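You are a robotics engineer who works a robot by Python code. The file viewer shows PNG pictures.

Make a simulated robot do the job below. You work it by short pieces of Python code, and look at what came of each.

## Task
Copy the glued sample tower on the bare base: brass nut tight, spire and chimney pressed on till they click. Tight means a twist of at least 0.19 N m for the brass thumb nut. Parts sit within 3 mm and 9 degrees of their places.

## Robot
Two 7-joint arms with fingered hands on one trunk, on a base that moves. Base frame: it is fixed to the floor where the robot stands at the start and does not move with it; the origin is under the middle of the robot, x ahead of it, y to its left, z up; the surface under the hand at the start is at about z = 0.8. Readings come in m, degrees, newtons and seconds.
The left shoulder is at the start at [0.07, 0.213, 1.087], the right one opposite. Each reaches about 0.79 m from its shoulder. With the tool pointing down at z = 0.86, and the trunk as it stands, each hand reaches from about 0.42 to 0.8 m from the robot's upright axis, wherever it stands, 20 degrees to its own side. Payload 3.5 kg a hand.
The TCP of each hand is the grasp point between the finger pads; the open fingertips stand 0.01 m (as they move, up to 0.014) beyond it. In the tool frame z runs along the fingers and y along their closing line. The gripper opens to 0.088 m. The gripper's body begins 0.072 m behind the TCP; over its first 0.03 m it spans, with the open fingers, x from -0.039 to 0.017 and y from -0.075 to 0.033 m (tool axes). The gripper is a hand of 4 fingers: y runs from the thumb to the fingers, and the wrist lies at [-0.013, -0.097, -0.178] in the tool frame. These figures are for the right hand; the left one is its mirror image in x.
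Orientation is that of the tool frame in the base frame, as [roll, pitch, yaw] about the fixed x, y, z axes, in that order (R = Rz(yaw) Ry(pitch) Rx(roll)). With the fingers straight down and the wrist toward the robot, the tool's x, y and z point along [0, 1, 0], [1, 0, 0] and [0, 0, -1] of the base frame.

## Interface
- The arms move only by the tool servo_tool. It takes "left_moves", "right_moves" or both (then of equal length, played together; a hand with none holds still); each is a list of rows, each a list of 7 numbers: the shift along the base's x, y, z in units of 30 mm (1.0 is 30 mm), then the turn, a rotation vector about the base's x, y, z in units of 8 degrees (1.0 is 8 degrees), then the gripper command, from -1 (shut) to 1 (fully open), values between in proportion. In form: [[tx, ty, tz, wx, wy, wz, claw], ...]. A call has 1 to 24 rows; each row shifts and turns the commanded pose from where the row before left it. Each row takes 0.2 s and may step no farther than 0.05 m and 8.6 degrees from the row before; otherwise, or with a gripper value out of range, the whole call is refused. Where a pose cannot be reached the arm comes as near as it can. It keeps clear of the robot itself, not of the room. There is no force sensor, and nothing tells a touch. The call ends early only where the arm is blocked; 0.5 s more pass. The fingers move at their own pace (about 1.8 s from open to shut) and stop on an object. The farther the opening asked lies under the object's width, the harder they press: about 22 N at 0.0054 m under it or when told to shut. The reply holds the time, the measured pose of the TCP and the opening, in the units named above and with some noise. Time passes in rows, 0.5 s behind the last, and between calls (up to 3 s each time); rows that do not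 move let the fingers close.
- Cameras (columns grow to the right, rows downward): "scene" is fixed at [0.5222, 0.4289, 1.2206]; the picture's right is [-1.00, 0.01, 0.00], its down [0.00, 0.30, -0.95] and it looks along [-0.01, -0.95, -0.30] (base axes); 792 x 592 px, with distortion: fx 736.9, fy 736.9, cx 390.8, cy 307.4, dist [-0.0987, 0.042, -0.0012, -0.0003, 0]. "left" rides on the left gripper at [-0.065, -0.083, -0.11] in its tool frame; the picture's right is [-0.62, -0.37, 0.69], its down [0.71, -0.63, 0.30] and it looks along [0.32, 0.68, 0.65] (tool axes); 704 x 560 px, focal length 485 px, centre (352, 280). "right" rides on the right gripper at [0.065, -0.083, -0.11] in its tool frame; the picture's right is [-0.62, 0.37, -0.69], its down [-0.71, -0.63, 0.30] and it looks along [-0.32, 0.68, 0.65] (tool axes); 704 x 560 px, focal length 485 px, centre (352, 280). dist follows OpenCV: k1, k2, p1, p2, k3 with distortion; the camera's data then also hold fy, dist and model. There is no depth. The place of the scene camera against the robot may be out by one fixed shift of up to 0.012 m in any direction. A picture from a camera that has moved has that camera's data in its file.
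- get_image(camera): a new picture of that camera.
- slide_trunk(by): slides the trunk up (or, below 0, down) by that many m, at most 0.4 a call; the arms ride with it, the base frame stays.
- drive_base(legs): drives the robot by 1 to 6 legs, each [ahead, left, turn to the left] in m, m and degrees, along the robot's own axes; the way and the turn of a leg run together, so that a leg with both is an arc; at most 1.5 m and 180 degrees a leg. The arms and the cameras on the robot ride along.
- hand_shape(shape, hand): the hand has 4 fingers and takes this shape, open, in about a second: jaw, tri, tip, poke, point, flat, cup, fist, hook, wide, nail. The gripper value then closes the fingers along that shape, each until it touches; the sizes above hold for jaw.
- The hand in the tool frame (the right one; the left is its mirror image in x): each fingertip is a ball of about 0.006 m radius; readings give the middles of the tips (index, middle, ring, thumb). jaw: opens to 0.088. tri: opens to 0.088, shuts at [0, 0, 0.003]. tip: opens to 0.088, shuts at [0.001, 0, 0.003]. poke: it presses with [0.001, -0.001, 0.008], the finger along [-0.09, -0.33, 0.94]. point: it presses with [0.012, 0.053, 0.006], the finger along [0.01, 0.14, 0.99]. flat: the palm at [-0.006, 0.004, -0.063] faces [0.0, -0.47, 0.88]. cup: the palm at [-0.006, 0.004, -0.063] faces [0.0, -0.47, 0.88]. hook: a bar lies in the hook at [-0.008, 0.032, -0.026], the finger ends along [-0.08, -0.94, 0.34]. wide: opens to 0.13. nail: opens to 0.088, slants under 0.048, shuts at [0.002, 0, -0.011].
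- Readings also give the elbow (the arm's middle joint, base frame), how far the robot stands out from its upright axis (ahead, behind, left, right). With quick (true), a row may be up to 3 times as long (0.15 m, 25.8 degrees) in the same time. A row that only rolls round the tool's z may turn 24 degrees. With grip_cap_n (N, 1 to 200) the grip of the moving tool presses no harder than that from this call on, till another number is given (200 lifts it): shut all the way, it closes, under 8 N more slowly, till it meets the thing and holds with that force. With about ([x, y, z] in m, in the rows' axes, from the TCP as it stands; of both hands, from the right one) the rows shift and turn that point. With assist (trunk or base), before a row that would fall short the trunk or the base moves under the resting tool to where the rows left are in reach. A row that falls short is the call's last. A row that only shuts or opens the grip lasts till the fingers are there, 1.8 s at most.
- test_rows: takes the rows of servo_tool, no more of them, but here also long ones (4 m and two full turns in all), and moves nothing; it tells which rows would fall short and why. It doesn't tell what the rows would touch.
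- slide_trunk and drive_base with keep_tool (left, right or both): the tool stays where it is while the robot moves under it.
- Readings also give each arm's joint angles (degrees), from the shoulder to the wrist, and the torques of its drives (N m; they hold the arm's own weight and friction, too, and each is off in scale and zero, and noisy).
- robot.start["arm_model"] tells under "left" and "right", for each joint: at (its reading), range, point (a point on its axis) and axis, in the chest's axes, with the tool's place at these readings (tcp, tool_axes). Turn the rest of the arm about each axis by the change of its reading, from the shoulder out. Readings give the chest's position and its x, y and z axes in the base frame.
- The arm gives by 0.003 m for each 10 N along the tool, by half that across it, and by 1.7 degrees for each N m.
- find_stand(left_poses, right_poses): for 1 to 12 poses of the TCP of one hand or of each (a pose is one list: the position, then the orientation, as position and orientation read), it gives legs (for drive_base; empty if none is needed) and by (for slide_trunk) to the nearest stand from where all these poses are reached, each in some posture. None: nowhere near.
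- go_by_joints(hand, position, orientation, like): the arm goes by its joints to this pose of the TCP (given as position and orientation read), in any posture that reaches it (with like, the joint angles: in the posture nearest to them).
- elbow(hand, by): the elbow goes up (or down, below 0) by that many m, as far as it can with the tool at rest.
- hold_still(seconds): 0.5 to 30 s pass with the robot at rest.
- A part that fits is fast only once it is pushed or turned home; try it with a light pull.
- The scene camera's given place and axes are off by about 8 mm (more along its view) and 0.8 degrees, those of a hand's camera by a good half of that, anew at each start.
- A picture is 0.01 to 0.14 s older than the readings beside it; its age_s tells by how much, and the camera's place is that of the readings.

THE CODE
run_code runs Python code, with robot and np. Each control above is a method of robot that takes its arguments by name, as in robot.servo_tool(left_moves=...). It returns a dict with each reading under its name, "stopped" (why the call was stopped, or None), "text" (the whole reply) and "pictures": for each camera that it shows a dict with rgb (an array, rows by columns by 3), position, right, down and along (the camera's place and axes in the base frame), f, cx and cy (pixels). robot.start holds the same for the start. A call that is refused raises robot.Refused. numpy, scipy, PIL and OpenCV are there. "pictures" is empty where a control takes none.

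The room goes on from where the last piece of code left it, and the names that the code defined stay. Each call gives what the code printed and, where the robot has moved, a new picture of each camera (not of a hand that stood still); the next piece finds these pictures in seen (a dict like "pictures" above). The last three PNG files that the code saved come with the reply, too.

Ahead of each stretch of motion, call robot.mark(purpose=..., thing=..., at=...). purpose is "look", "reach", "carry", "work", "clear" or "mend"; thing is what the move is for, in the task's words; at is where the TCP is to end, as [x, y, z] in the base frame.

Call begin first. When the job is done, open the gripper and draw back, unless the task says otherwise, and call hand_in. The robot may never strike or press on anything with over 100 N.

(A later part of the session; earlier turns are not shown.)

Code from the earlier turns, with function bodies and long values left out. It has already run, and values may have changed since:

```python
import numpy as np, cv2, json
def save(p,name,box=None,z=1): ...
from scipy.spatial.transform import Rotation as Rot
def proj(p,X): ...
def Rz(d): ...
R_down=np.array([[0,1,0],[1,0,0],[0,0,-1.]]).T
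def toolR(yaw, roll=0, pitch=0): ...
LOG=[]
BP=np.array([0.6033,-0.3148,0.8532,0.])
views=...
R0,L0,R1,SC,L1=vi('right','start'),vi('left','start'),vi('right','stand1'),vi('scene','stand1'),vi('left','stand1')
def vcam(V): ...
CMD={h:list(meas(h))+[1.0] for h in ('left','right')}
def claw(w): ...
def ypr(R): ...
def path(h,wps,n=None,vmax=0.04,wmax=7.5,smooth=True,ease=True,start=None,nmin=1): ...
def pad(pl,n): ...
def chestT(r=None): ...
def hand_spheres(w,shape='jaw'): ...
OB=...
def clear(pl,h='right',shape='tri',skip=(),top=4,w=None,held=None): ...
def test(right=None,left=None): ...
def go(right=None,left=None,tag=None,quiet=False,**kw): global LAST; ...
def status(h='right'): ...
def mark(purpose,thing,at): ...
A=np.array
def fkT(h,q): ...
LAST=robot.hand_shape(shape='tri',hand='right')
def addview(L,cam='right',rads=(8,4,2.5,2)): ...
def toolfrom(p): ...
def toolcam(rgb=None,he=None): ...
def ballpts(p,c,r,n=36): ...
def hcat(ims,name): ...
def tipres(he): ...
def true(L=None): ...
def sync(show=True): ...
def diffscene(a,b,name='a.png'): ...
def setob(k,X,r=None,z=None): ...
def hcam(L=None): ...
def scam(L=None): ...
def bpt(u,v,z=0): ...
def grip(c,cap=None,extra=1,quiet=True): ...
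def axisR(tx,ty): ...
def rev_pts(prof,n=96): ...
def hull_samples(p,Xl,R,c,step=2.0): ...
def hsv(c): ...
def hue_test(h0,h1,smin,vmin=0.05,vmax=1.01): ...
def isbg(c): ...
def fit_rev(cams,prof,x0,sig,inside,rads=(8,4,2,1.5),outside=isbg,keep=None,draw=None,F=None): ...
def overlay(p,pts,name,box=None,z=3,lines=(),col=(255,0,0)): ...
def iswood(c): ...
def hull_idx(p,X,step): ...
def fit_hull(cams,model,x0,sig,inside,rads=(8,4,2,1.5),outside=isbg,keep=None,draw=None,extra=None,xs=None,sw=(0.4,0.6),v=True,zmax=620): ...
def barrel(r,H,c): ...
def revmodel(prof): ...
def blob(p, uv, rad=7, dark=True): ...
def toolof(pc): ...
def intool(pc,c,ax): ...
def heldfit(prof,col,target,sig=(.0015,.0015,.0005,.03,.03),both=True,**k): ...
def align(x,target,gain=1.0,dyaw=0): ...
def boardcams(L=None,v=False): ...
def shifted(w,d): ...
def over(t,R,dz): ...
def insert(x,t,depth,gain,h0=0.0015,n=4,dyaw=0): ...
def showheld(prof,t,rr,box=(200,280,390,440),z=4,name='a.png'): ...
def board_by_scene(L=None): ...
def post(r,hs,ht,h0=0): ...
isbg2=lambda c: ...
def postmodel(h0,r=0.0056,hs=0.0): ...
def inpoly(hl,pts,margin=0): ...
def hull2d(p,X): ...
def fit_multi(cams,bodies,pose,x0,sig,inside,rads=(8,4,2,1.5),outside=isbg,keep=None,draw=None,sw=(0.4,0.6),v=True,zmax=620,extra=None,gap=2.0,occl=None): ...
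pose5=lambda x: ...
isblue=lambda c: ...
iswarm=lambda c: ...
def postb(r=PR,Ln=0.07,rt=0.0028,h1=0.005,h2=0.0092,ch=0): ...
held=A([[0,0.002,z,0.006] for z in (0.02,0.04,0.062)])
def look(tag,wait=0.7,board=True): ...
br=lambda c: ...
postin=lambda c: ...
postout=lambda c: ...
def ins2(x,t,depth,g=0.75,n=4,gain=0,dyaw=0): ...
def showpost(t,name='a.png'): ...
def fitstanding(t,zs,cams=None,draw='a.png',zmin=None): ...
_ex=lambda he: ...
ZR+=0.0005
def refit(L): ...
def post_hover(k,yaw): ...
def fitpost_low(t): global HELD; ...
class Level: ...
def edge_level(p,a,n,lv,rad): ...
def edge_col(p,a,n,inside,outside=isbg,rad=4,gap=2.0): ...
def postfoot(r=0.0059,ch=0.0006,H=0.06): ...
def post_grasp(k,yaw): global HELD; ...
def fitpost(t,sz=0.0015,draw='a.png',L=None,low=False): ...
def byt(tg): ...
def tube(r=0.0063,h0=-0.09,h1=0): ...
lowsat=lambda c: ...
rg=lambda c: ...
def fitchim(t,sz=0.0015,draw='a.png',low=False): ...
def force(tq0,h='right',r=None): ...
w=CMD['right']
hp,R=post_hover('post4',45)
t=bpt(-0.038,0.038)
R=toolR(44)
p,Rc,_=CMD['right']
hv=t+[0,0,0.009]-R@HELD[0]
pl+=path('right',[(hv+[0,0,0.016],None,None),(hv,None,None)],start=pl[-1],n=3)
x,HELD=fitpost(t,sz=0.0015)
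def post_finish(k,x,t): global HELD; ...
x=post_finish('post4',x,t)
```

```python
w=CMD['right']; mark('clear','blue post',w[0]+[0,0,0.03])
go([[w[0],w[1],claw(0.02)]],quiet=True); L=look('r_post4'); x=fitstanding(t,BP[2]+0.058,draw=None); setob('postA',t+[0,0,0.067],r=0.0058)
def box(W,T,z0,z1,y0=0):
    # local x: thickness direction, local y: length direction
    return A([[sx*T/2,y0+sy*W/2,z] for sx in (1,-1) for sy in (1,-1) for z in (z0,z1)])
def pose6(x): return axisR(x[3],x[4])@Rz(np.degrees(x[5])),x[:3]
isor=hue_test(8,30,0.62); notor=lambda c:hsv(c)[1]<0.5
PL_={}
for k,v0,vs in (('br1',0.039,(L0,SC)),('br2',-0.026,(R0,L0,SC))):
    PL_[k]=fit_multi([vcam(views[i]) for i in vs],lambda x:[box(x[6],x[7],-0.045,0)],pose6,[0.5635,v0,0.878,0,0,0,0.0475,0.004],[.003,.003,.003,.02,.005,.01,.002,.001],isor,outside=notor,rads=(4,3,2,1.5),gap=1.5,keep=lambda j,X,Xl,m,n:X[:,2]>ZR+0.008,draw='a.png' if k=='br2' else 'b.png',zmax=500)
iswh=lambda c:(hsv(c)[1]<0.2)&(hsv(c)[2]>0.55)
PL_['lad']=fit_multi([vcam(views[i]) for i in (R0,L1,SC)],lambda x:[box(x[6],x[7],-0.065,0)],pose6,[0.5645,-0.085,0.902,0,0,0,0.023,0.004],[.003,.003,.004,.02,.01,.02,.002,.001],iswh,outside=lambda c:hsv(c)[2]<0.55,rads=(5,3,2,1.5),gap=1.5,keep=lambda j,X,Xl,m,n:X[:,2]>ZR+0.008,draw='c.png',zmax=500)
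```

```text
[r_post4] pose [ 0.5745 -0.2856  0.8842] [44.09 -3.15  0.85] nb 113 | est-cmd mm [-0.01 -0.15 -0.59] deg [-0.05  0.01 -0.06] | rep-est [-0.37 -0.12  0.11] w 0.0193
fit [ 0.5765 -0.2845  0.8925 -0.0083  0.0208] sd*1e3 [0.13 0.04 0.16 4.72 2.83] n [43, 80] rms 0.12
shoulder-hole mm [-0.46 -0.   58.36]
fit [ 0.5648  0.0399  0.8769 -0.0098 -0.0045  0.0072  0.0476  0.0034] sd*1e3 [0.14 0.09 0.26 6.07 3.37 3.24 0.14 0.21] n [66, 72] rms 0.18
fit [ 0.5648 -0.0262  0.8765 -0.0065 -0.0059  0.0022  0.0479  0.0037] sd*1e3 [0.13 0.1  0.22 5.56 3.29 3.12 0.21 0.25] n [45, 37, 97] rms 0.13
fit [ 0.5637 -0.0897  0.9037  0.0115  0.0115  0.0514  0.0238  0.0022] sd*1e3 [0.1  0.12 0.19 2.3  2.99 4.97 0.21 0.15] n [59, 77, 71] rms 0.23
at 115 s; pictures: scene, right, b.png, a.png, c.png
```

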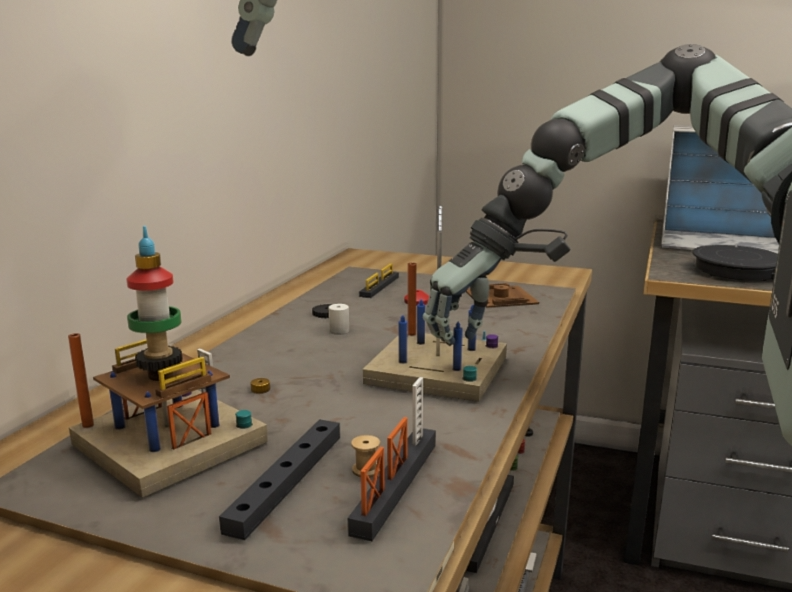

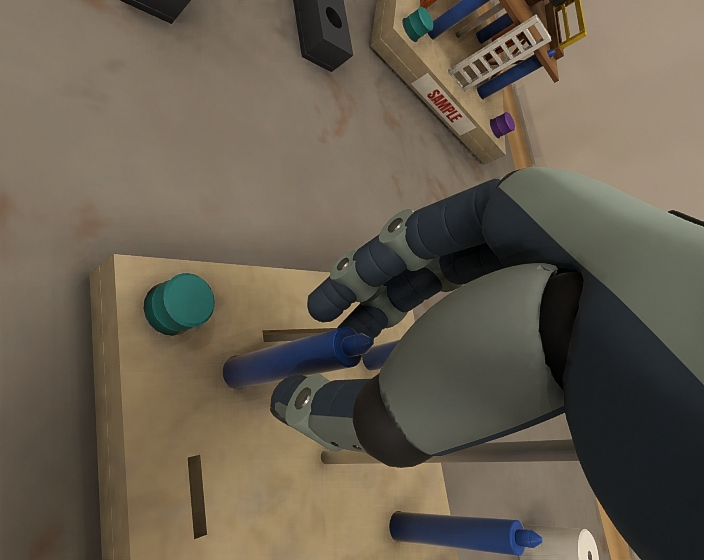

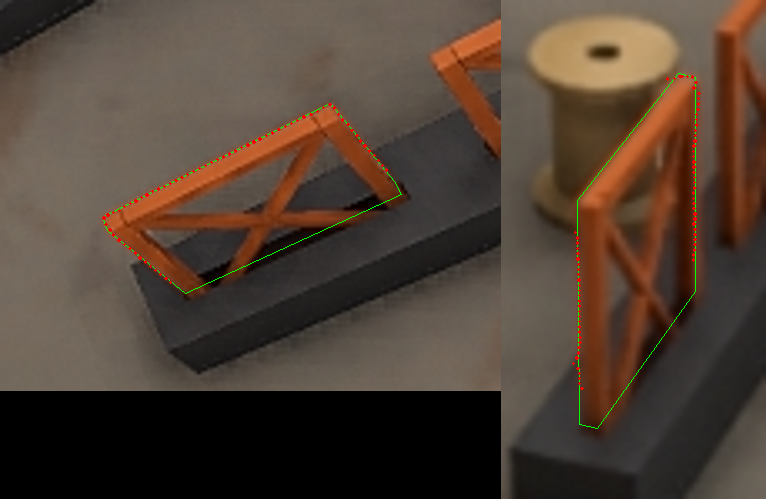

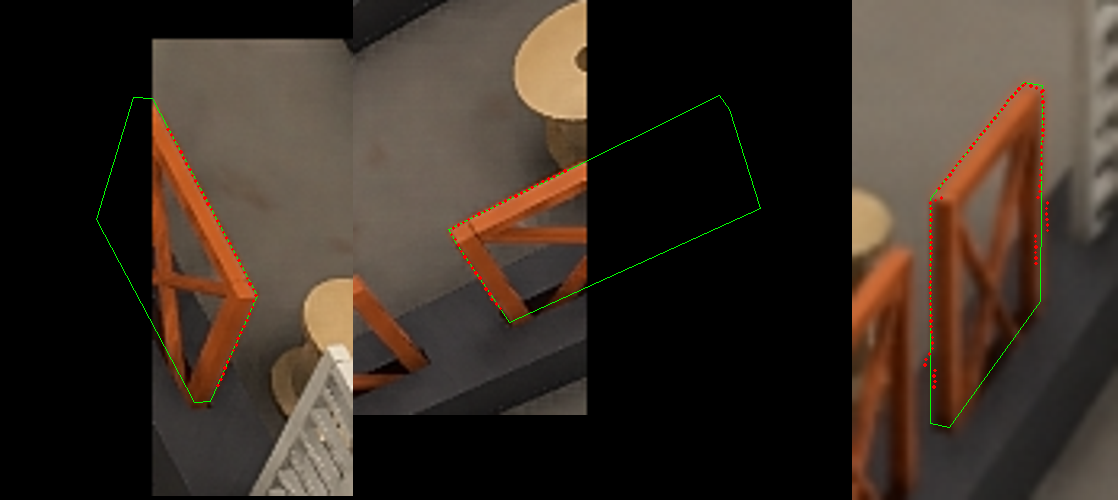

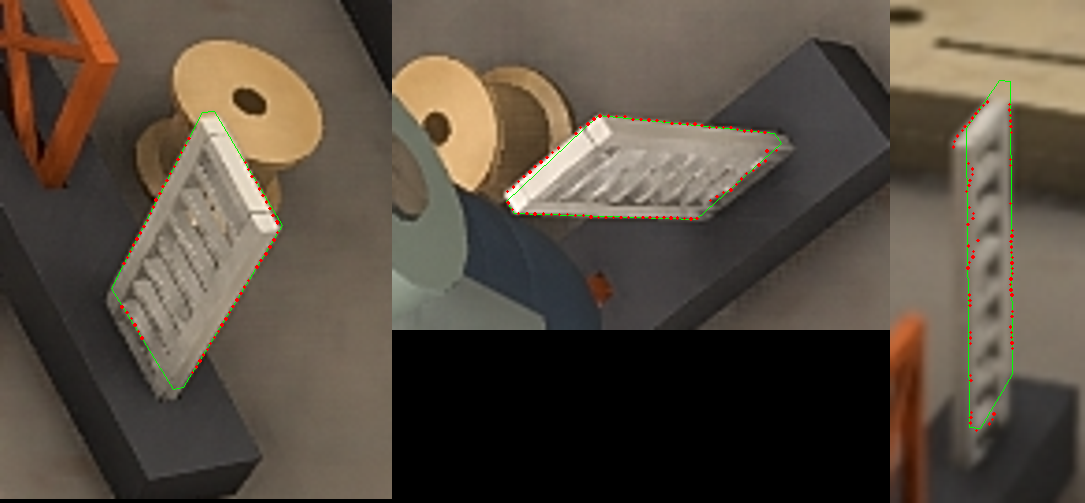

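```python
for k in list(OB):
    if k[:3] in ('br1','br2','lad'): OB.pop(k)
def obplate(name,c,W,ztop,yaw=0,T=0.003):
    for k,s in enumerate(np.linspace(-W/2+0.002,W/2-0.002,int(W/0.005)+1)):
        d=Rz(yaw)@A([0,s,0]); OB[f'{name}_{k}']=(c[0]+d[0],c[1]+d[1],T,ztop)
def obdel(name):
    for k in list(OB):
        if k.split('_')[0]==name: OB.pop(k)
obplate('br1',PL_['br1'],0.048,0.8775); obplate('br2',PL_['br2'],0.048,0.8775); obplate('lad',[0.5648,-0.0895],0.024,0.903)
g=PL_['br2']; R=toolR(0); hp=A([g[0]-0.0005,g[1],0.901]); p,R0_,_=CMD['right']
mark('reach','orange brace',hp-[0,0,0.023])
pl=path('right',[(p+[0,0,0.042],toolR(44),None),(A([0.565,-0.23,0.945]),toolR(35),None),(A([0.565,-0.10,0.955]),toolR(10),claw(0.024)),(hp+[0,0,0.04],R,None),(hp,R,None)],vmax=0.046)
clear(pl,skip=['postA'],top=4)
go(pl); L=look('a_br2',board=False)
ORIN=(Level(rg,0.2,1.45,1.3),lambda c:rg(c)>1.5); OROUT=(None,lambda c:(rg(c)<1.4))
x=fit_multi([L['pc']],lambda x:[box(x[6],x[7],-0.045,0)],pose6,[g[0],g[1],0.877,0,0,0,0.0478,0.0037],[.003,.003,.0003,.02,.005,.01,.001,.0005],isor,outside=notor,rads=(10,5,3,1.5),gap=2,keep=lambda j,X,Xl,m,n:X[:,2]>ZR+0.008,draw='a.png',zmax=800)
```

```text
n 10 ik 0.1 q [132.  -9.  58. 105.  57.   4.  22.] clear mm: [('rod', 15, 1, 25), ('br2', 18, 10, 10), ('lad', 32, 10, 23), ('br1', 38, 10, 0)]
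t117.5 right at [ 0.5648 -0.0245  0.9017] ypr [-0.1  0.1 -0.2] err mm [0.5 1.7 0.7] deg [ 0.1 -0.2 -0.1] w 0.0225 
  q [132.7, -10.0, 57.8, 105.5, 56.6, 3.2, 23.2] tq [10.97, 4.93, 3.57, -3.31, 0.19, 0.26, -0.02] elb [ 0.39  -0.214  1.269] chest [ 0.1033 -0.0783  1.0858]
[a_br2] pose [ 0.564  -0.026   0.9007] [-0.04  0.01 -0.14] nb 0 | est-cmd mm [-0.37  0.21 -0.33] deg [ 0.01 -0.14 -0.04] | rep-est [-0.55  0.31 -0.49] w 0.0225
fit [ 0.566  -0.0276  0.877  -0.0063  0.0004  0.0047  0.0477  0.0037] sd*1e3 [ 0.29  0.29  0.3  10.59  4.17  3.87  0.5   0.44] n [54] rms 0.12
at 117 s; pictures: scene, right, a.png
```

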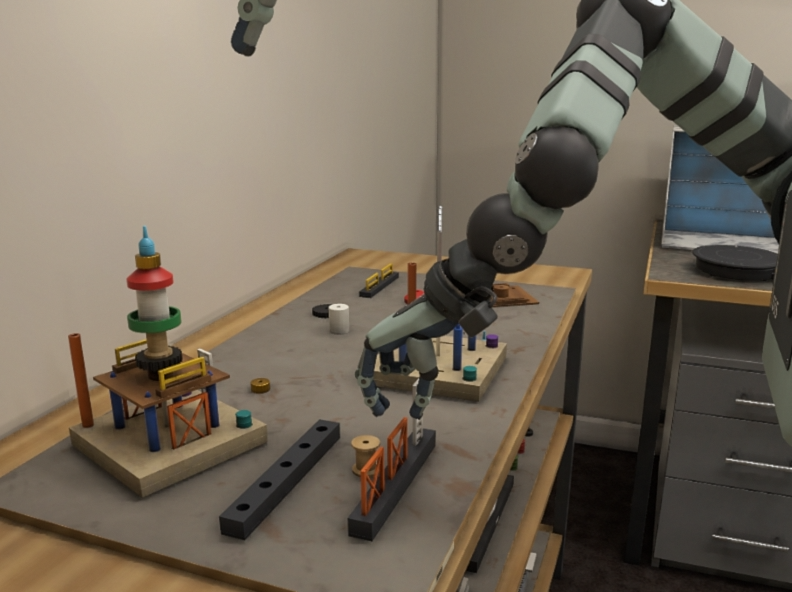

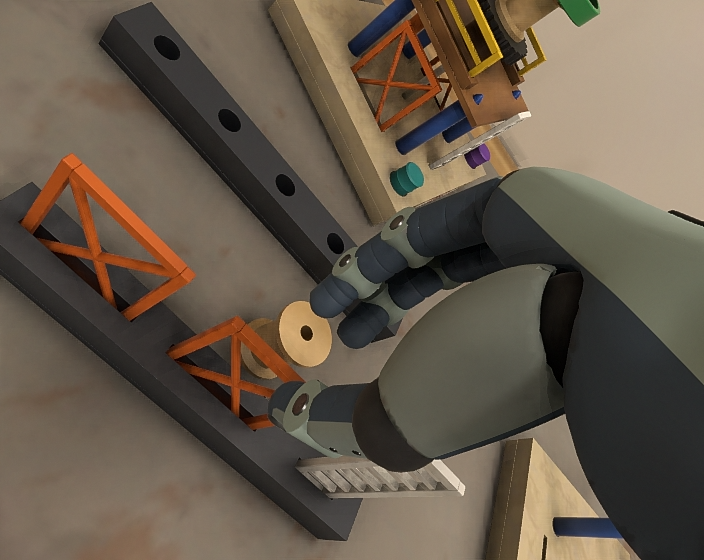

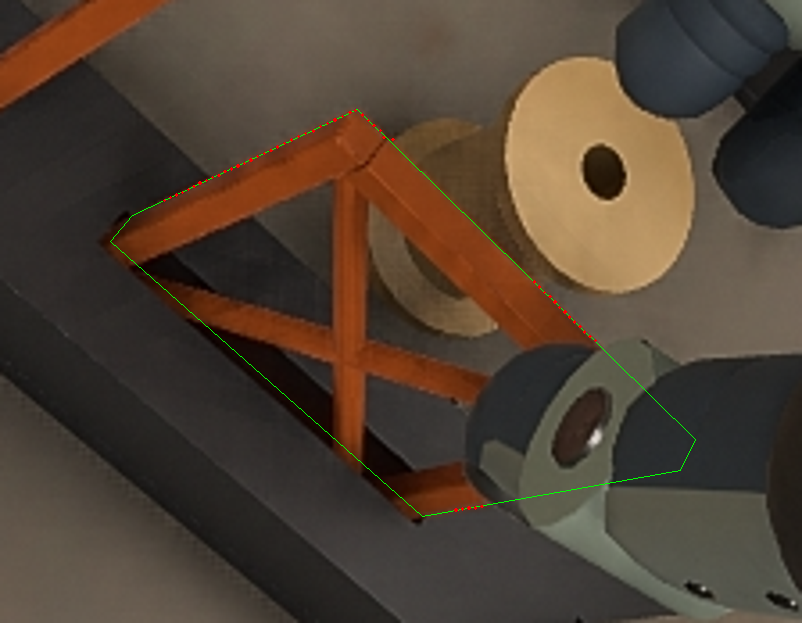

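```python
BW,BT=0.0478,0.0037
g1,g2=PL_['br1'],PL_['br2']
bod=lambda x:[box(BW,BT,-0.045,0)@pose6(g1)[0].T+g1[:3],box(BW,BT,-0.045,0)@pose6(g2)[0].T+g2[:3]]
y=fit_multi([L['pc']],bod,lambda x:(np.eye(3),x[:3]),[0,0,0],[.003,.003,.003],isor,outside=notor,rads=(10,5,3,1.5),gap=2,keep=lambda j,X,Xl,m,n:X[:,2]>ZR+0.008,draw='b.png',zmax=700)
def showtips(L=None,name='a.png',d=0):
    L=L or LOG[-1]; tp,tR=toolof(L['pc']); tp=tp+d; ps=scam(L); tips=[tp+tR@A(L['r']['right_fingertips'][k]) for k in (0,1,3)]; u=proj(ps,tp)
    return overlay(ps,np.vstack([ballpts(ps,c,0.006,24) for c in tips]),name,np.r_[u-[40,35],u+[40,35]],9)
showtips(d=-y); print(LAST['right_fingertips'])
```

```text
fit [ 0.0015 -0.0017 -0.0005] sd*1e3 [0.04 0.01 0.06] n [211] rms 0.22
[[0.0063, 0.0185, 0.0034], [-0.0084, 0.0177, 0.0033], [-0.021, -0.0063, -0.0476], [-0.0001, -0.0177, 0.0032]]
at 117 s; pictures: b.png, a.png
```

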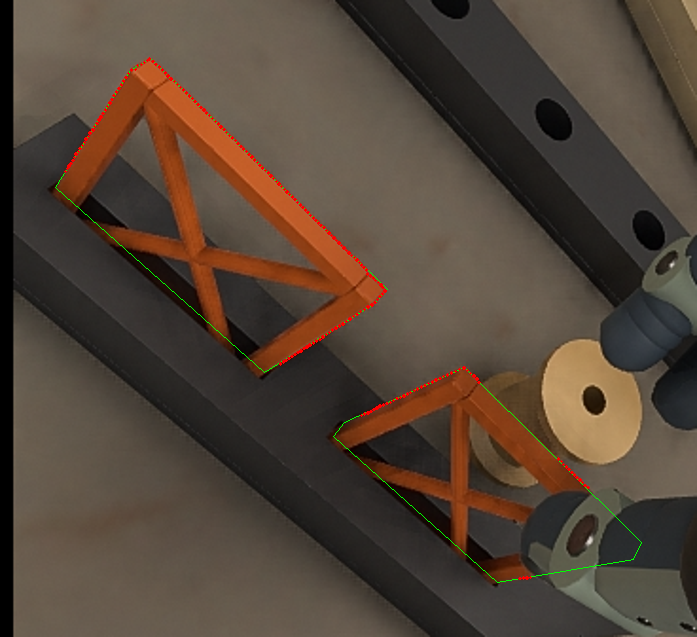

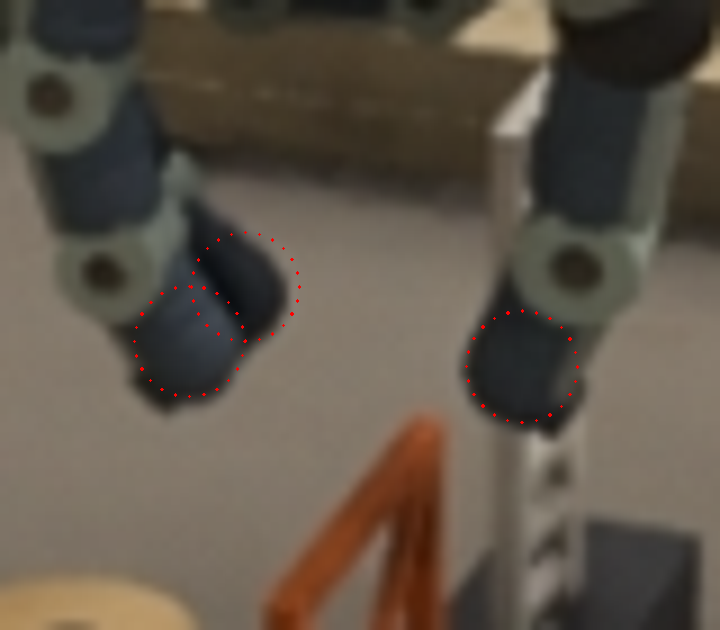

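```python
top=g2[:3]+y; R=toolR(np.degrees(g2[5])); gp=top-R@A([0,0.0005,0.0013])
go(path('right',[(gp,R,claw(0.014))],n=3)+[[gp,R,-1]]*2,quiet=True,grip_cap_n=10); print(LAST['right_fingertips']); L=look('c_br2',board=False)
x=fit_multi([L['pc']],[box(BW,BT,-0.045,0)],pose6,np.r_[top,0,0,0],[.002,.002,.0005,.03,.01,.02],isor,outside=notor,rads=(6,3,1.5),gap=2,keep=lambda j,X,Xl,m,n:X[:,2]>ZR+0.008,draw='a.png',zmax=800)
ps=scam(); u=proj(ps,gp); save(ps,'b.png',tuple(np.r_[u-[40,35],u+[40,55]].astype(int)),8)
```

```text
[[0.007, 0.0043, 0.0041], [-0.0077, 0.0056, 0.0036], [-0.0212, -0.0052, -0.0532], [-0.0001, -0.0068, 0.0031]]
[c_br2] pose [ 0.5656 -0.0275  0.8775] [ 0.01  0.14 -0.04] nb 0 | est-cmd mm [-0.23  0.41  0.18] deg [ 0.14 -0.04 -0.12] | rep-est [-0.34  0.62  0.27] w 0.0
fit [ 0.5658 -0.0288  0.8759  0.0006 -0.0216  0.0139] sd*1e3 [0.24 0.14 0.39 8.72 4.88 5.47] n [80] rms 0.18
at 121 s; pictures: scene, right, a.png, b.png
```

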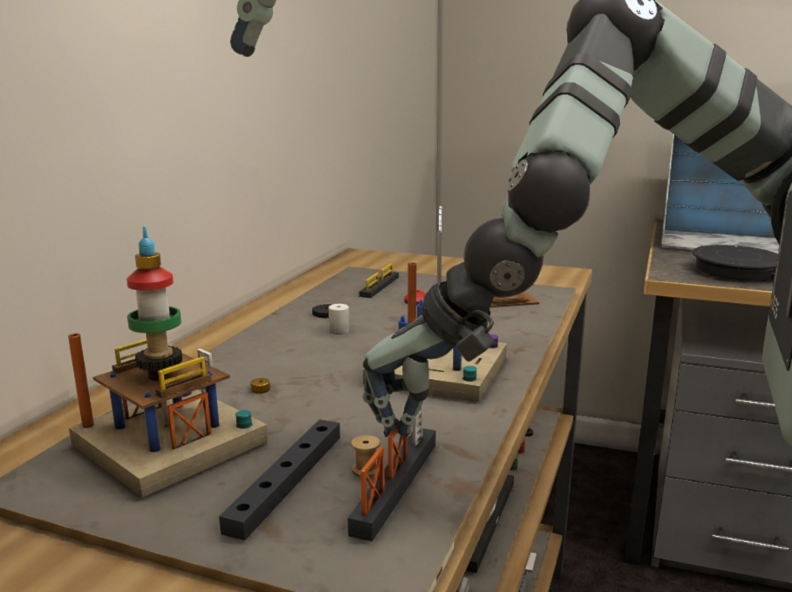

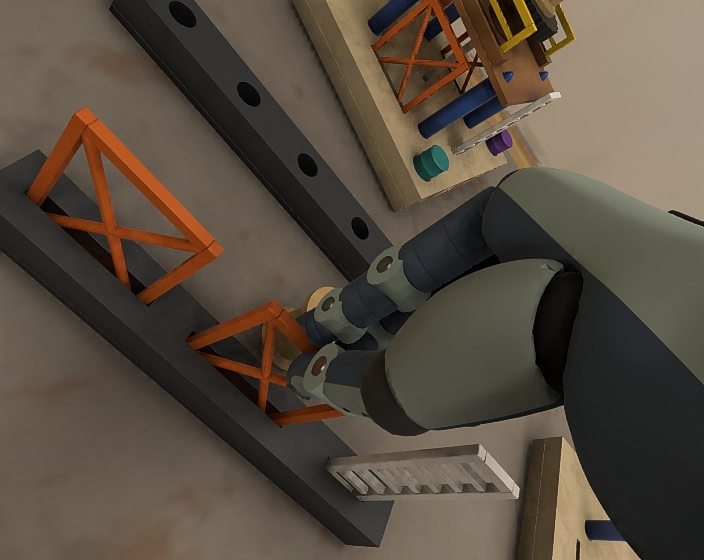

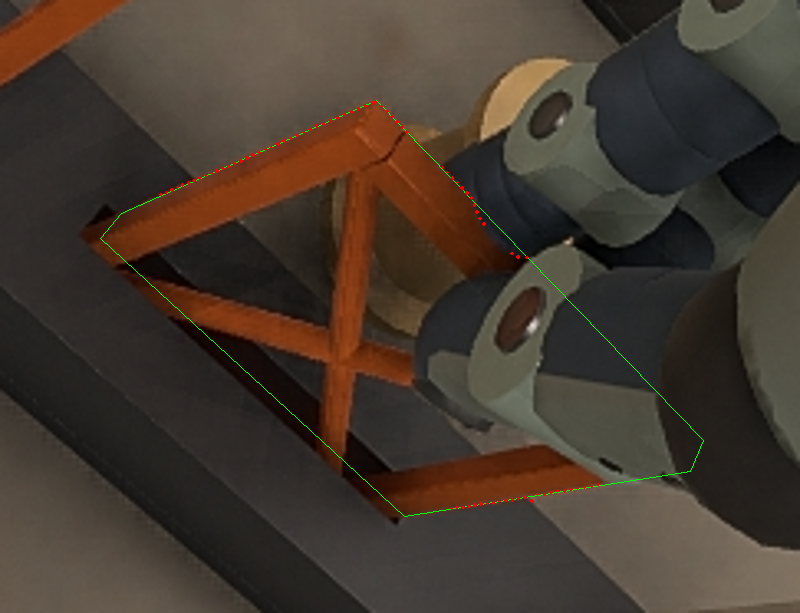

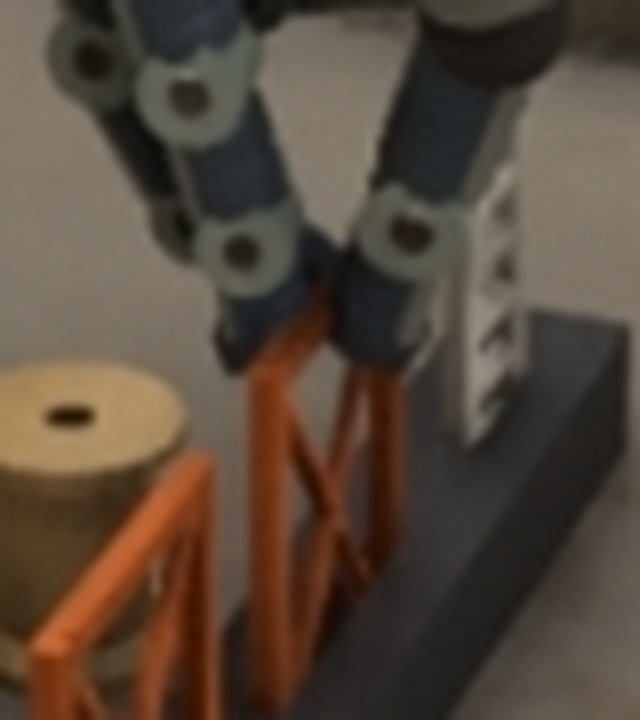

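```python
t=bpt(0,-0.051); mark('carry','orange brace',t+[0,0,0.052]); obdel('br2')
p,Rc,_=CMD['right']
go(path('right',[(p+[0,0,0.03],None,None)],n=4,ease=False),quiet=True); L=look('l_br2',board=False)
x=fit_multi([L['pc'],scam()],lambda x:[box(x[7],x[8],-x[6],0)],pose6,np.r_[x[:3]+[0,0,0.03],0,0,0,0.062,BW,BT],[.002,.002,.001,.05,.03,.03,.004,.0003,.0003],isor,outside=notor,rads=(12,6,3,1.5),gap=2,draw='a.png',zmax=700)
print(intool(L['pc'],x[:3],axisR(*x[3:5])[:,2]))
```

```text
[l_br2] pose [ 0.5658 -0.0274  0.907 ] [-0.09  0.15 -0.14] nb 0 | est-cmd mm [ 0.16  0.18 -0.52] deg [ 0.15 -0.14 -0.21] | rep-est [ 0.25  0.27 -0.78] w 0.0
fit [ 0.5655 -0.0285  0.9065  0.0577  0.0117  0.1018  0.0617  0.0475  0.0034] sd*1e3 [0.14 0.1  0.21 3.46 1.96 2.16 0.43 0.14 0.15] n [154, 128] rms 0.17
(array([-0.0011, -0.0002,  0.0005]), array([ 0.0144,  0.0601, -0.9981]))
at 122 s; pictures: scene, right, a.png
```

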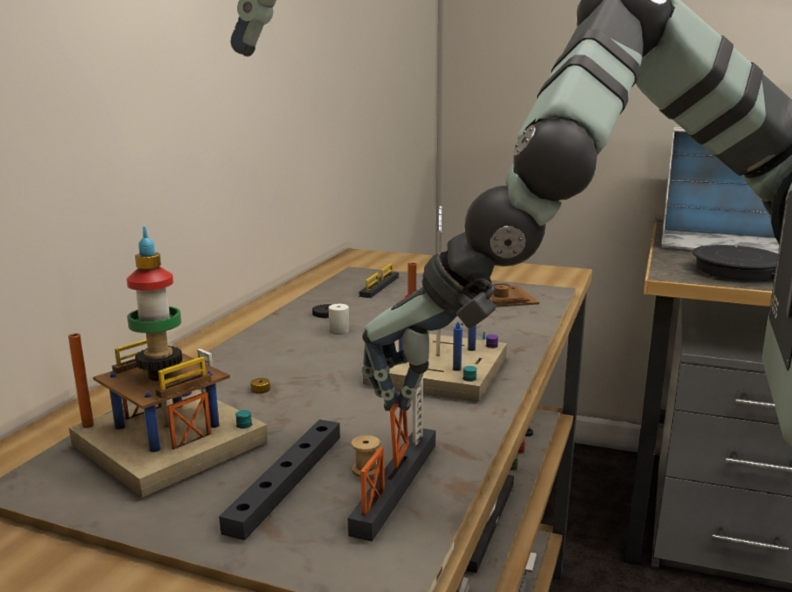

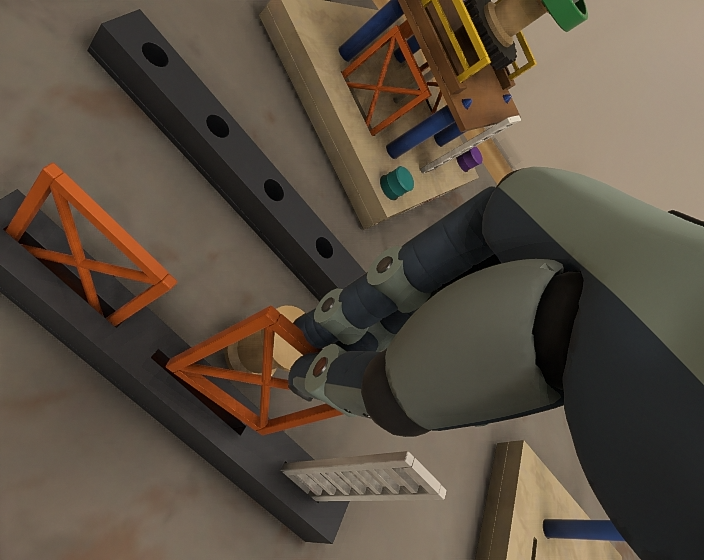

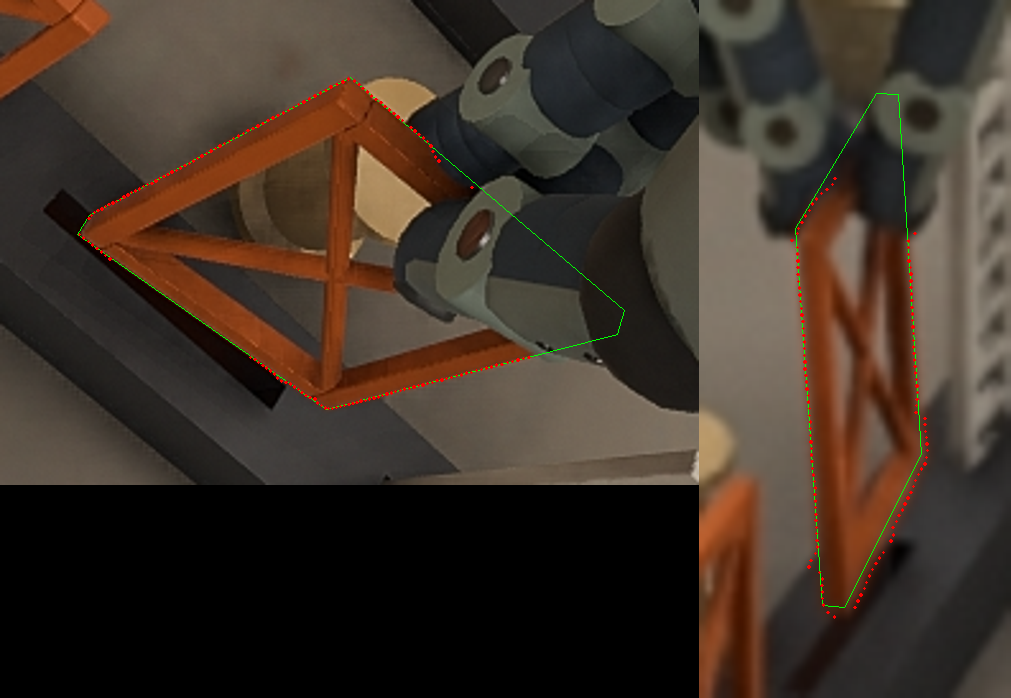

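```python
BH=0.062
def set_held6(pc,x,h=0):
    # foot-centre pose of a plate in the tool frame
    global H6
    tp,tR=toolof(pc); Rb,c=pose6(x); H6=(tR.T@(c-Rb[:,2]*h-tp),tR.T@Rb); print('in tool foot',H6[0],'rot',np.degrees(Rot.from_matrix(R_down@H6[1]).as_rotvec()).round(2))
def tool_for(foot,yaw):
    R=Rz(yaw)@H6[1].T; return A(foot)-R@H6[0],R
set_held6(L['pc'],x,BH)
hv,R=tool_for(t+[0,0,0.009],90); print(hv,ypr(R)); p,Rc,_=CMD['right']
heldb=A([[s,0,z,0.004] for s in (-0.022,0,0.022) for z in (0.003,0.03,0.058)])
pl=path('right',[(p+[-0.005,0,0.075],None,None),(A([0.535,-0.12,0.99]),toolR(20),None),(A([0.525,-0.30,0.99]),toolR(55),None),(A([0.535,-0.40,0.99]),toolR(75),None),(hv+[-0.01,-0.022,0.075],R,None),(hv+[0,-0.006,0.045],R,None)],vmax=0.04)
pl+=path('right',[(hv+[0,0,0.02],None,None),(hv,None,None)],start=pl[-1],n=4)
clear(pl,w=0.004,held=heldb,top=7); test(pl+[shifted(pl[-1],[0,0,-0.022])])
```

```text
in tool foot [-0.002  -0.004   0.0624] rot [-0.64  3.48  5.92]
[ 0.6139 -0.3732  0.9057] [84.11  0.82 -3.44]
n 20 ik 0.1 q [ 124.   49.   39.   77.   36.  -58. -126.] clear mm: [('postD', 6, 20, 65), ('floor', 9, 20, 59), ('postC', 11, 19, 59), ('lad', 15, 3, 59), ('br1', 16, 1, 65), ('rod', 18, 19, 38), ('chimney', 20, 20, 26)]
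every row is in reach
right fingertips at the last pose, as now bent (base frame): [[0.437, -0.562, 0.881], [0.45, -0.567, 0.882], [0.457, -0.585, 0.939], [0.438, -0.575, 0.882]]
at 122 s; pictures: scene
```

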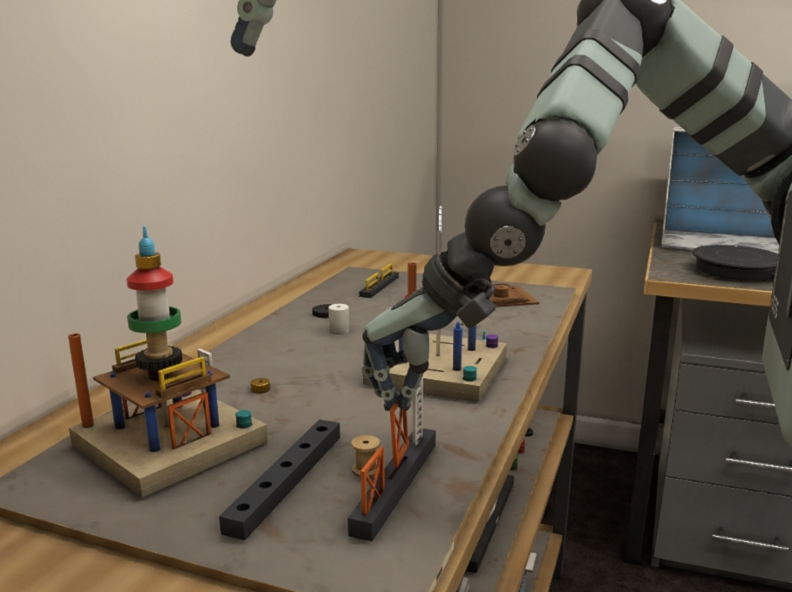

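```python
pl=path('right',[(p+[-0.003,0,0.088],None,None),(A([0.535,-0.12,1.0]),toolR(20),None),(A([0.525,-0.30,0.995]),toolR(55),None),(A([0.535,-0.40,0.995]),toolR(75),None),(hv+[-0.01,-0.022,0.08],R,None),(hv+[0,-0.006,0.045],R,None)],vmax=0.04)
pl+=path('right',[(hv+[0,0,0.02],None,None),(hv,None,None)],start=pl[-1],n=4)
go(pl); L=look('h_br2')
def x6(R,c):
    a=R[:,2]; tx,ty=a[:2]/a[2]; Q=axisR(tx,ty).T@R; return np.r_[c,tx,ty,np.arctan2(Q[1,0],Q[0,0])]
def fitplate(t,yaw,W,T,H,cin,cout,sig=(.002,.002,.001,.04,.03,.05),draw='a.png',scene=True,keep=None,rads=(10,5,3,2),topsig=0.001):
    L=LOG[-1]; pc=L['pc']; tp,tR=toolof(pc); x0=x6(tR@H6[1],tp+tR@H6[0]); top0=x0[:2]+x0[3:5]*H
    x=fit_multi([pc,scam(L)] if scene else [pc],[box(W,T,0,H)],pose6,x0,sig,cin,outside=cout,gap=2,rads=rads,draw=draw,zmax=700,keep=keep,extra=lambda y:(y[:2]+y[3:5]*H-top0)/topsig)
    Rb,c=pose6(x); Q=Rz(yaw).T
    print('foot-target mm (across,along,z)',(Q@(x[:3]-t)*1000).round(2),'tilt (across,along)',np.degrees(Q[:2,:2]@x[3:5]).round(2),'yaw err',round(np.degrees(x[5])-yaw,2)); set_held6(pc,x); return x
x=fitplate(t,90,BW,BT,BH,ORIN,OROUT)
```

```text
t126.7 right at [ 0.6148 -0.3742  0.9047] ypr [84.1  1.  -3.5] err mm [ 1. -1. -1.] deg [ 0.07  0.17 -0.01] w 0.0 
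  q [125.2, 49.1, 36.8, 78.6, 33.3, -58.2, -123.9] tq [13.65, -4.6, 5.79, -2.12, -0.53, -0.26, 0.09] elb [ 0.351 -0.503  1.186] chest [ 0.1024 -0.0802  1.0868]
[h_br2] pose [ 0.6143 -0.3745  0.9053] [83.97  1.   -3.51] nb 175 | est-cmd mm [ 0.45 -1.33 -0.43] deg [ 0.09  0.17 -0.13] | rep-est [-0.3   0.98 -0.18] w 0.0
fit [ 0.6095 -0.3742  0.8426  0.0997  0.0292  1.5052] sd*1e3 [0.05 0.06 0.1  0.98 0.99 1.25] n [166, 84] rms 0.2
foot-target mm (across,along,z) [-0.68  5.42  8.46] tilt (across,along) [ 1.68 -5.71] yaw err -3.76
in tool foot [ 0.0037 -0.004   0.0626] rot [4.59 5.68 2.11]
at 127 s; pictures: scene, right, a.png
```

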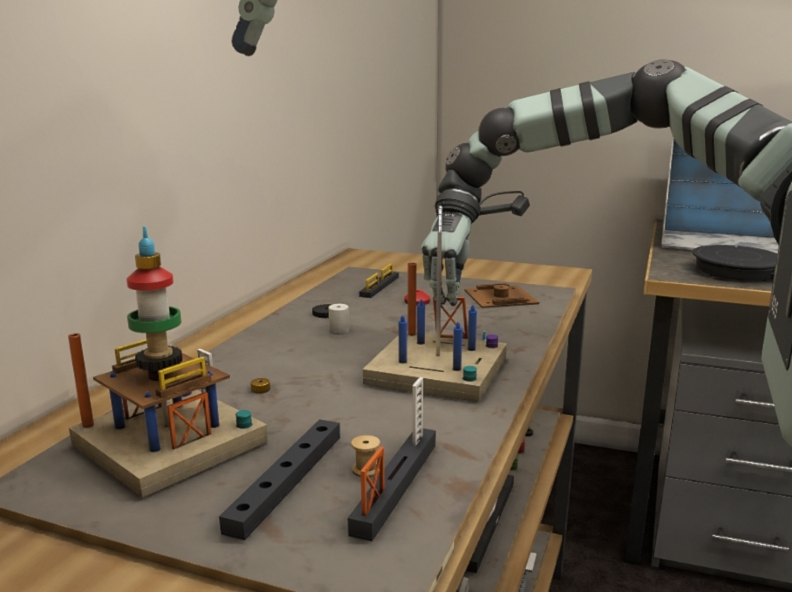

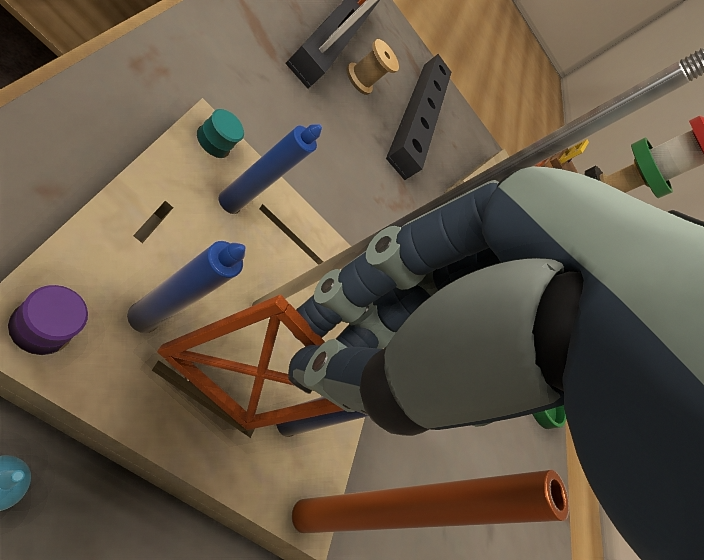

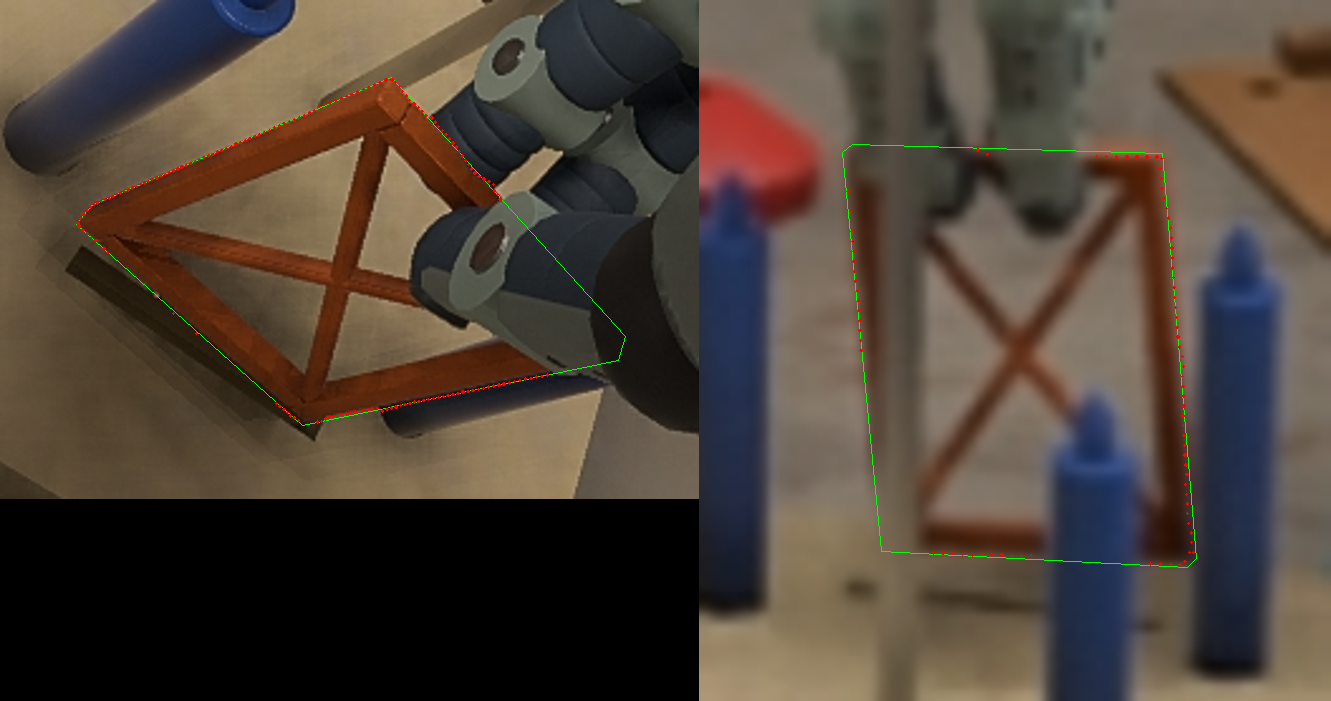

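```python
L=look('h_br2b'); x=fitplate(t,90,BW,BT,BH,ORIN,OROUT,draw=None)
LAST=robot.hold_still(seconds=1.0); L=look('h_br2c'); x=fitplate(t,90,BW,BT,BH,ORIN,OROUT,draw=None); print(LAST['right_fingertips'])
```

```text
[h_br2b] pose [ 0.6143 -0.3745  0.9053] [83.97  1.   -3.51] nb 179 | est-cmd mm [-0.  0. -0.] deg [ 0. -0.  0.] | rep-est [-0.3   0.98 -0.18] w 0.0
fit [ 0.6096 -0.3742  0.8425  0.0999  0.0296  1.5057] sd*1e3 [0.05 0.06 0.1  0.97 0.98 1.26] n [170, 85] rms 0.22
foot-target mm (across,along,z) [-0.67  5.41  8.42] tilt (across,along) [ 1.7  -5.72] yaw err -3.73
in tool foot [ 0.0037 -0.004   0.0627] rot [4.6  5.7  2.14]
[h_br2c] pose [ 0.6144 -0.3744  0.9054] [83.96  1.01 -3.53] nb 177 | est-cmd mm [0.02 0.1  0.1 ] deg [ 0.02  0.01 -0.01] | rep-est [-0.27  0.87 -0.16] w 0.0
fit [ 0.6109 -0.3743  0.8425  0.0802  0.0275  1.5113] sd*1e3 [0.05 0.07 0.12 1.12 1.39 1.48] n [155, 86] rms 0.18
foot-target mm (across,along,z) [-0.83  4.08  8.38] tilt (across,along) [ 1.58 -4.6 ] yaw err -3.41
in tool foot [ 0.0023 -0.0042  0.0628] rot [3.51 5.5  2.51]
[[0.0083, 0.0053, 0.0047], [-0.0081, 0.0072, 0.0029], [-0.0203, -0.0034, -0.0544], [0.0, -0.0067, 0.0024]]
at 128 s; pictures: scene
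```

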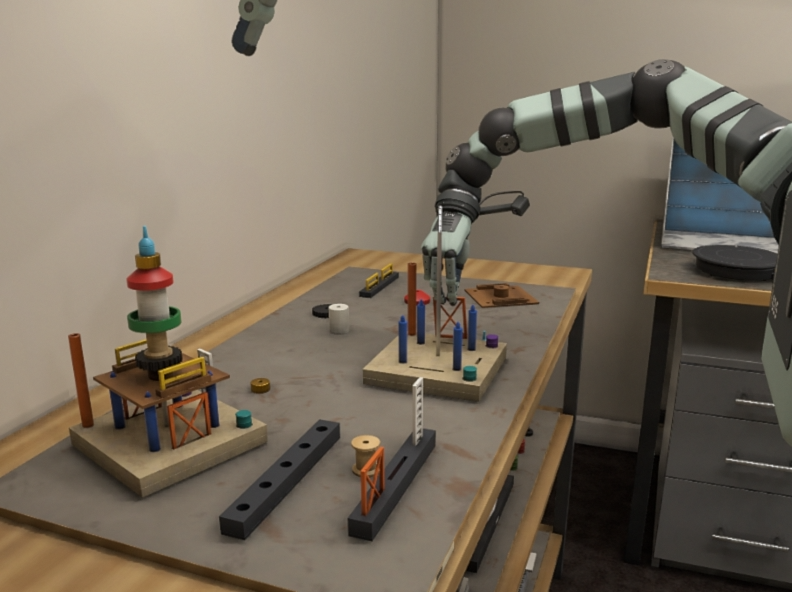

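```python
def plate_to(t,yaw,across,along,zc,roll,W):
    """command so that the plate's low corner is zc over t, its foot centre across/along off t; roll<0: the -along corner is low"""
    Rd=Rz(yaw)@Rot.from_euler('x',-roll,degrees=True).as_matrix()
    c=A(t)+Rz(yaw)@A([across,along,zc+W/2*abs(np.sin(np.radians(roll)))])
    R=Rd@H6[1].T; return [c-R@H6[0],R,CMD['right'][2]]
def corners(x,t,yaw,W):
    Rb,c=pose6(x); Q=Rz(yaw).T
    o=[Q@(c+Rb[:,1]*s*W/2-t)-[0,s*W/2,0] for s in (-1,1)]; print('corner- mm',(o[0]*1000).round(2),'corner+ mm',(o[1]*1000).round(2)); return o
w=plate_to(t,90,0,0.002,0.0015,-4.5,BW); print(ypr(w[1]),w[0]-CMD['right'][0])
go([shifted(w,[0,0,0.003]),w],quiet=True); L=look('i_br2'); x=fitplate(t,90,BW,BT,BH,ORIN,OROUT); o=corners(x,t,90,BW)
```

```text
[87.33  1.12 -5.37] [ 0.0021 -0.001  -0.005 ]
[i_br2] pose [ 0.6171 -0.3755  0.9014] [87.5   0.93 -5.37] nb 173 | est-cmd mm [ 0.62 -0.04  1.03] deg [-0.01 -0.19  0.17] | rep-est [-1.21  1.59 -0.13] w 0.0
fit [ 0.6144 -0.3737  0.8381  0.0695  0.0028  1.5782] sd*1e3 [0.06 0.1  0.13 1.31 2.18 1.62] n [150, 106] rms 0.2
foot-target mm (across,along,z) [-0.22  0.59  4.01] tilt (across,along) [ 0.16 -3.98] yaw err 0.43
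in tool foot [ 0.0017 -0.0043  0.0631] rot [3.18 5.62 2.78]
corner- mm [-0.05  0.65  2.36] corner+ mm [-0.4   0.53  5.67]
at 129 s; pictures: scene, right, a.png
```

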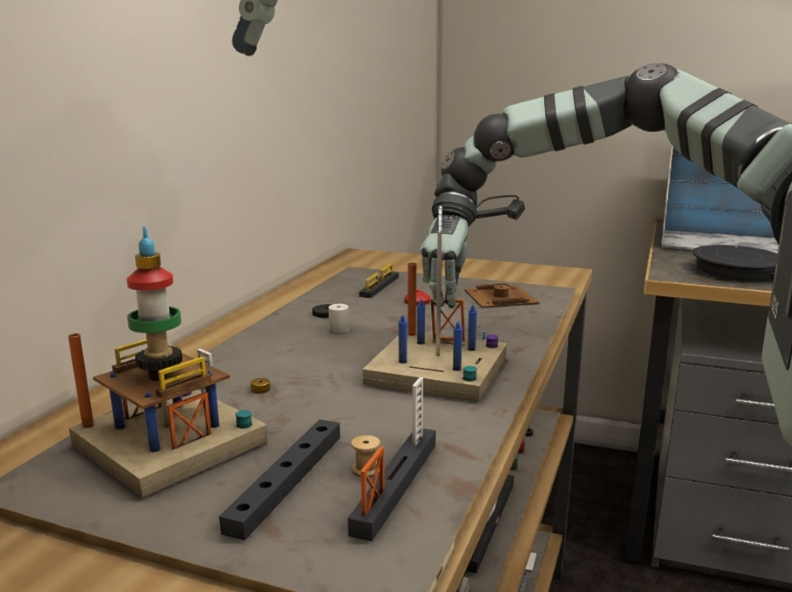

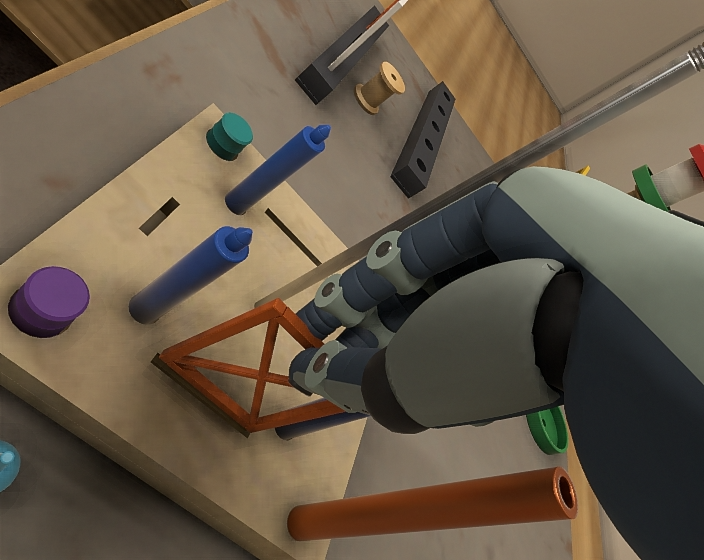

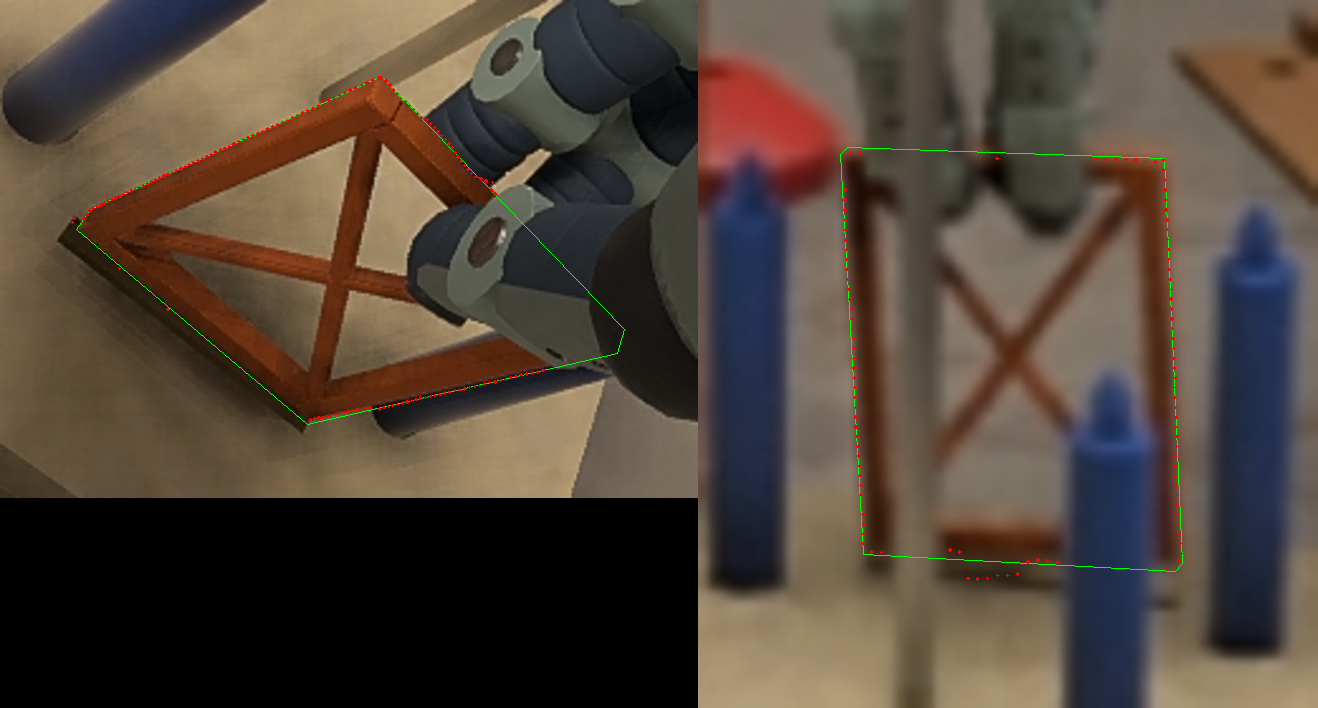

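```python
orf=lambda c:c[...,0]-1.2*c[...,1]
ORIN=(Level(orf,18,18,14),ORIN[1])
x=fitplate(t,90,BW,BT,BH,ORIN,OROUT,draw=None); o=corners(x,t,90,BW)
w=shifted(CMD['right'],Rz(90)@A([-0.7*o[0][0],0.0003,-0.002-o[0][2]]))
go(path('right',[w],n=2),quiet=True); L=look('j_br2')
kz=lambda j,X,Xl,m,n:X[:,2]>BP[2]+0.003
x=fitplate(t,90,BW,BT,BH,ORIN,OROUT,keep=kz); o=corners(x,t,90,BW)
```

```text
fit [ 0.6145 -0.3734  0.8386  0.0632 -0.0055  1.5896] sd*1e3 [0.04 0.06 0.1  0.86 0.75 1.12] n [208, 104] rms 0.21
foot-target mm (across,along,z) [0.15 0.46 4.44] tilt (across,along) [-0.31 -3.62] yaw err 1.08
in tool foot [ 0.0016 -0.0039  0.0627] rot [2.86 5.13 3.45]
corner- mm [0.6  0.51 2.94] corner+ mm [-0.3   0.41  5.95]
[j_br2] pose [ 0.6164 -0.3757  0.8959] [87.43  0.95 -5.4 ] nb 172 | est-cmd mm [-0.35  0.18 -0.53] deg [ 0.03  0.02 -0.08] | rep-est [-1.62  0.64  0.62] w 0.0
fit [ 0.6139 -0.3733  0.8327  0.0655 -0.0052  1.5832] sd*1e3 [0.11 0.17 0.15 2.16 3.57 1.93] n [135, 89] rms 0.19
foot-target mm (across,along,z) [ 0.18  1.04 -1.42] tilt (across,along) [-0.3  -3.75] yaw err 0.71
in tool foot [ 0.0016 -0.0037  0.0631] rot [2.96 5.19 3.15]
corner- mm [ 0.48  1.1  -2.98] corner+ mm [-0.12  0.99  0.14]
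at 129 s; pictures: scene, right, a.png
```

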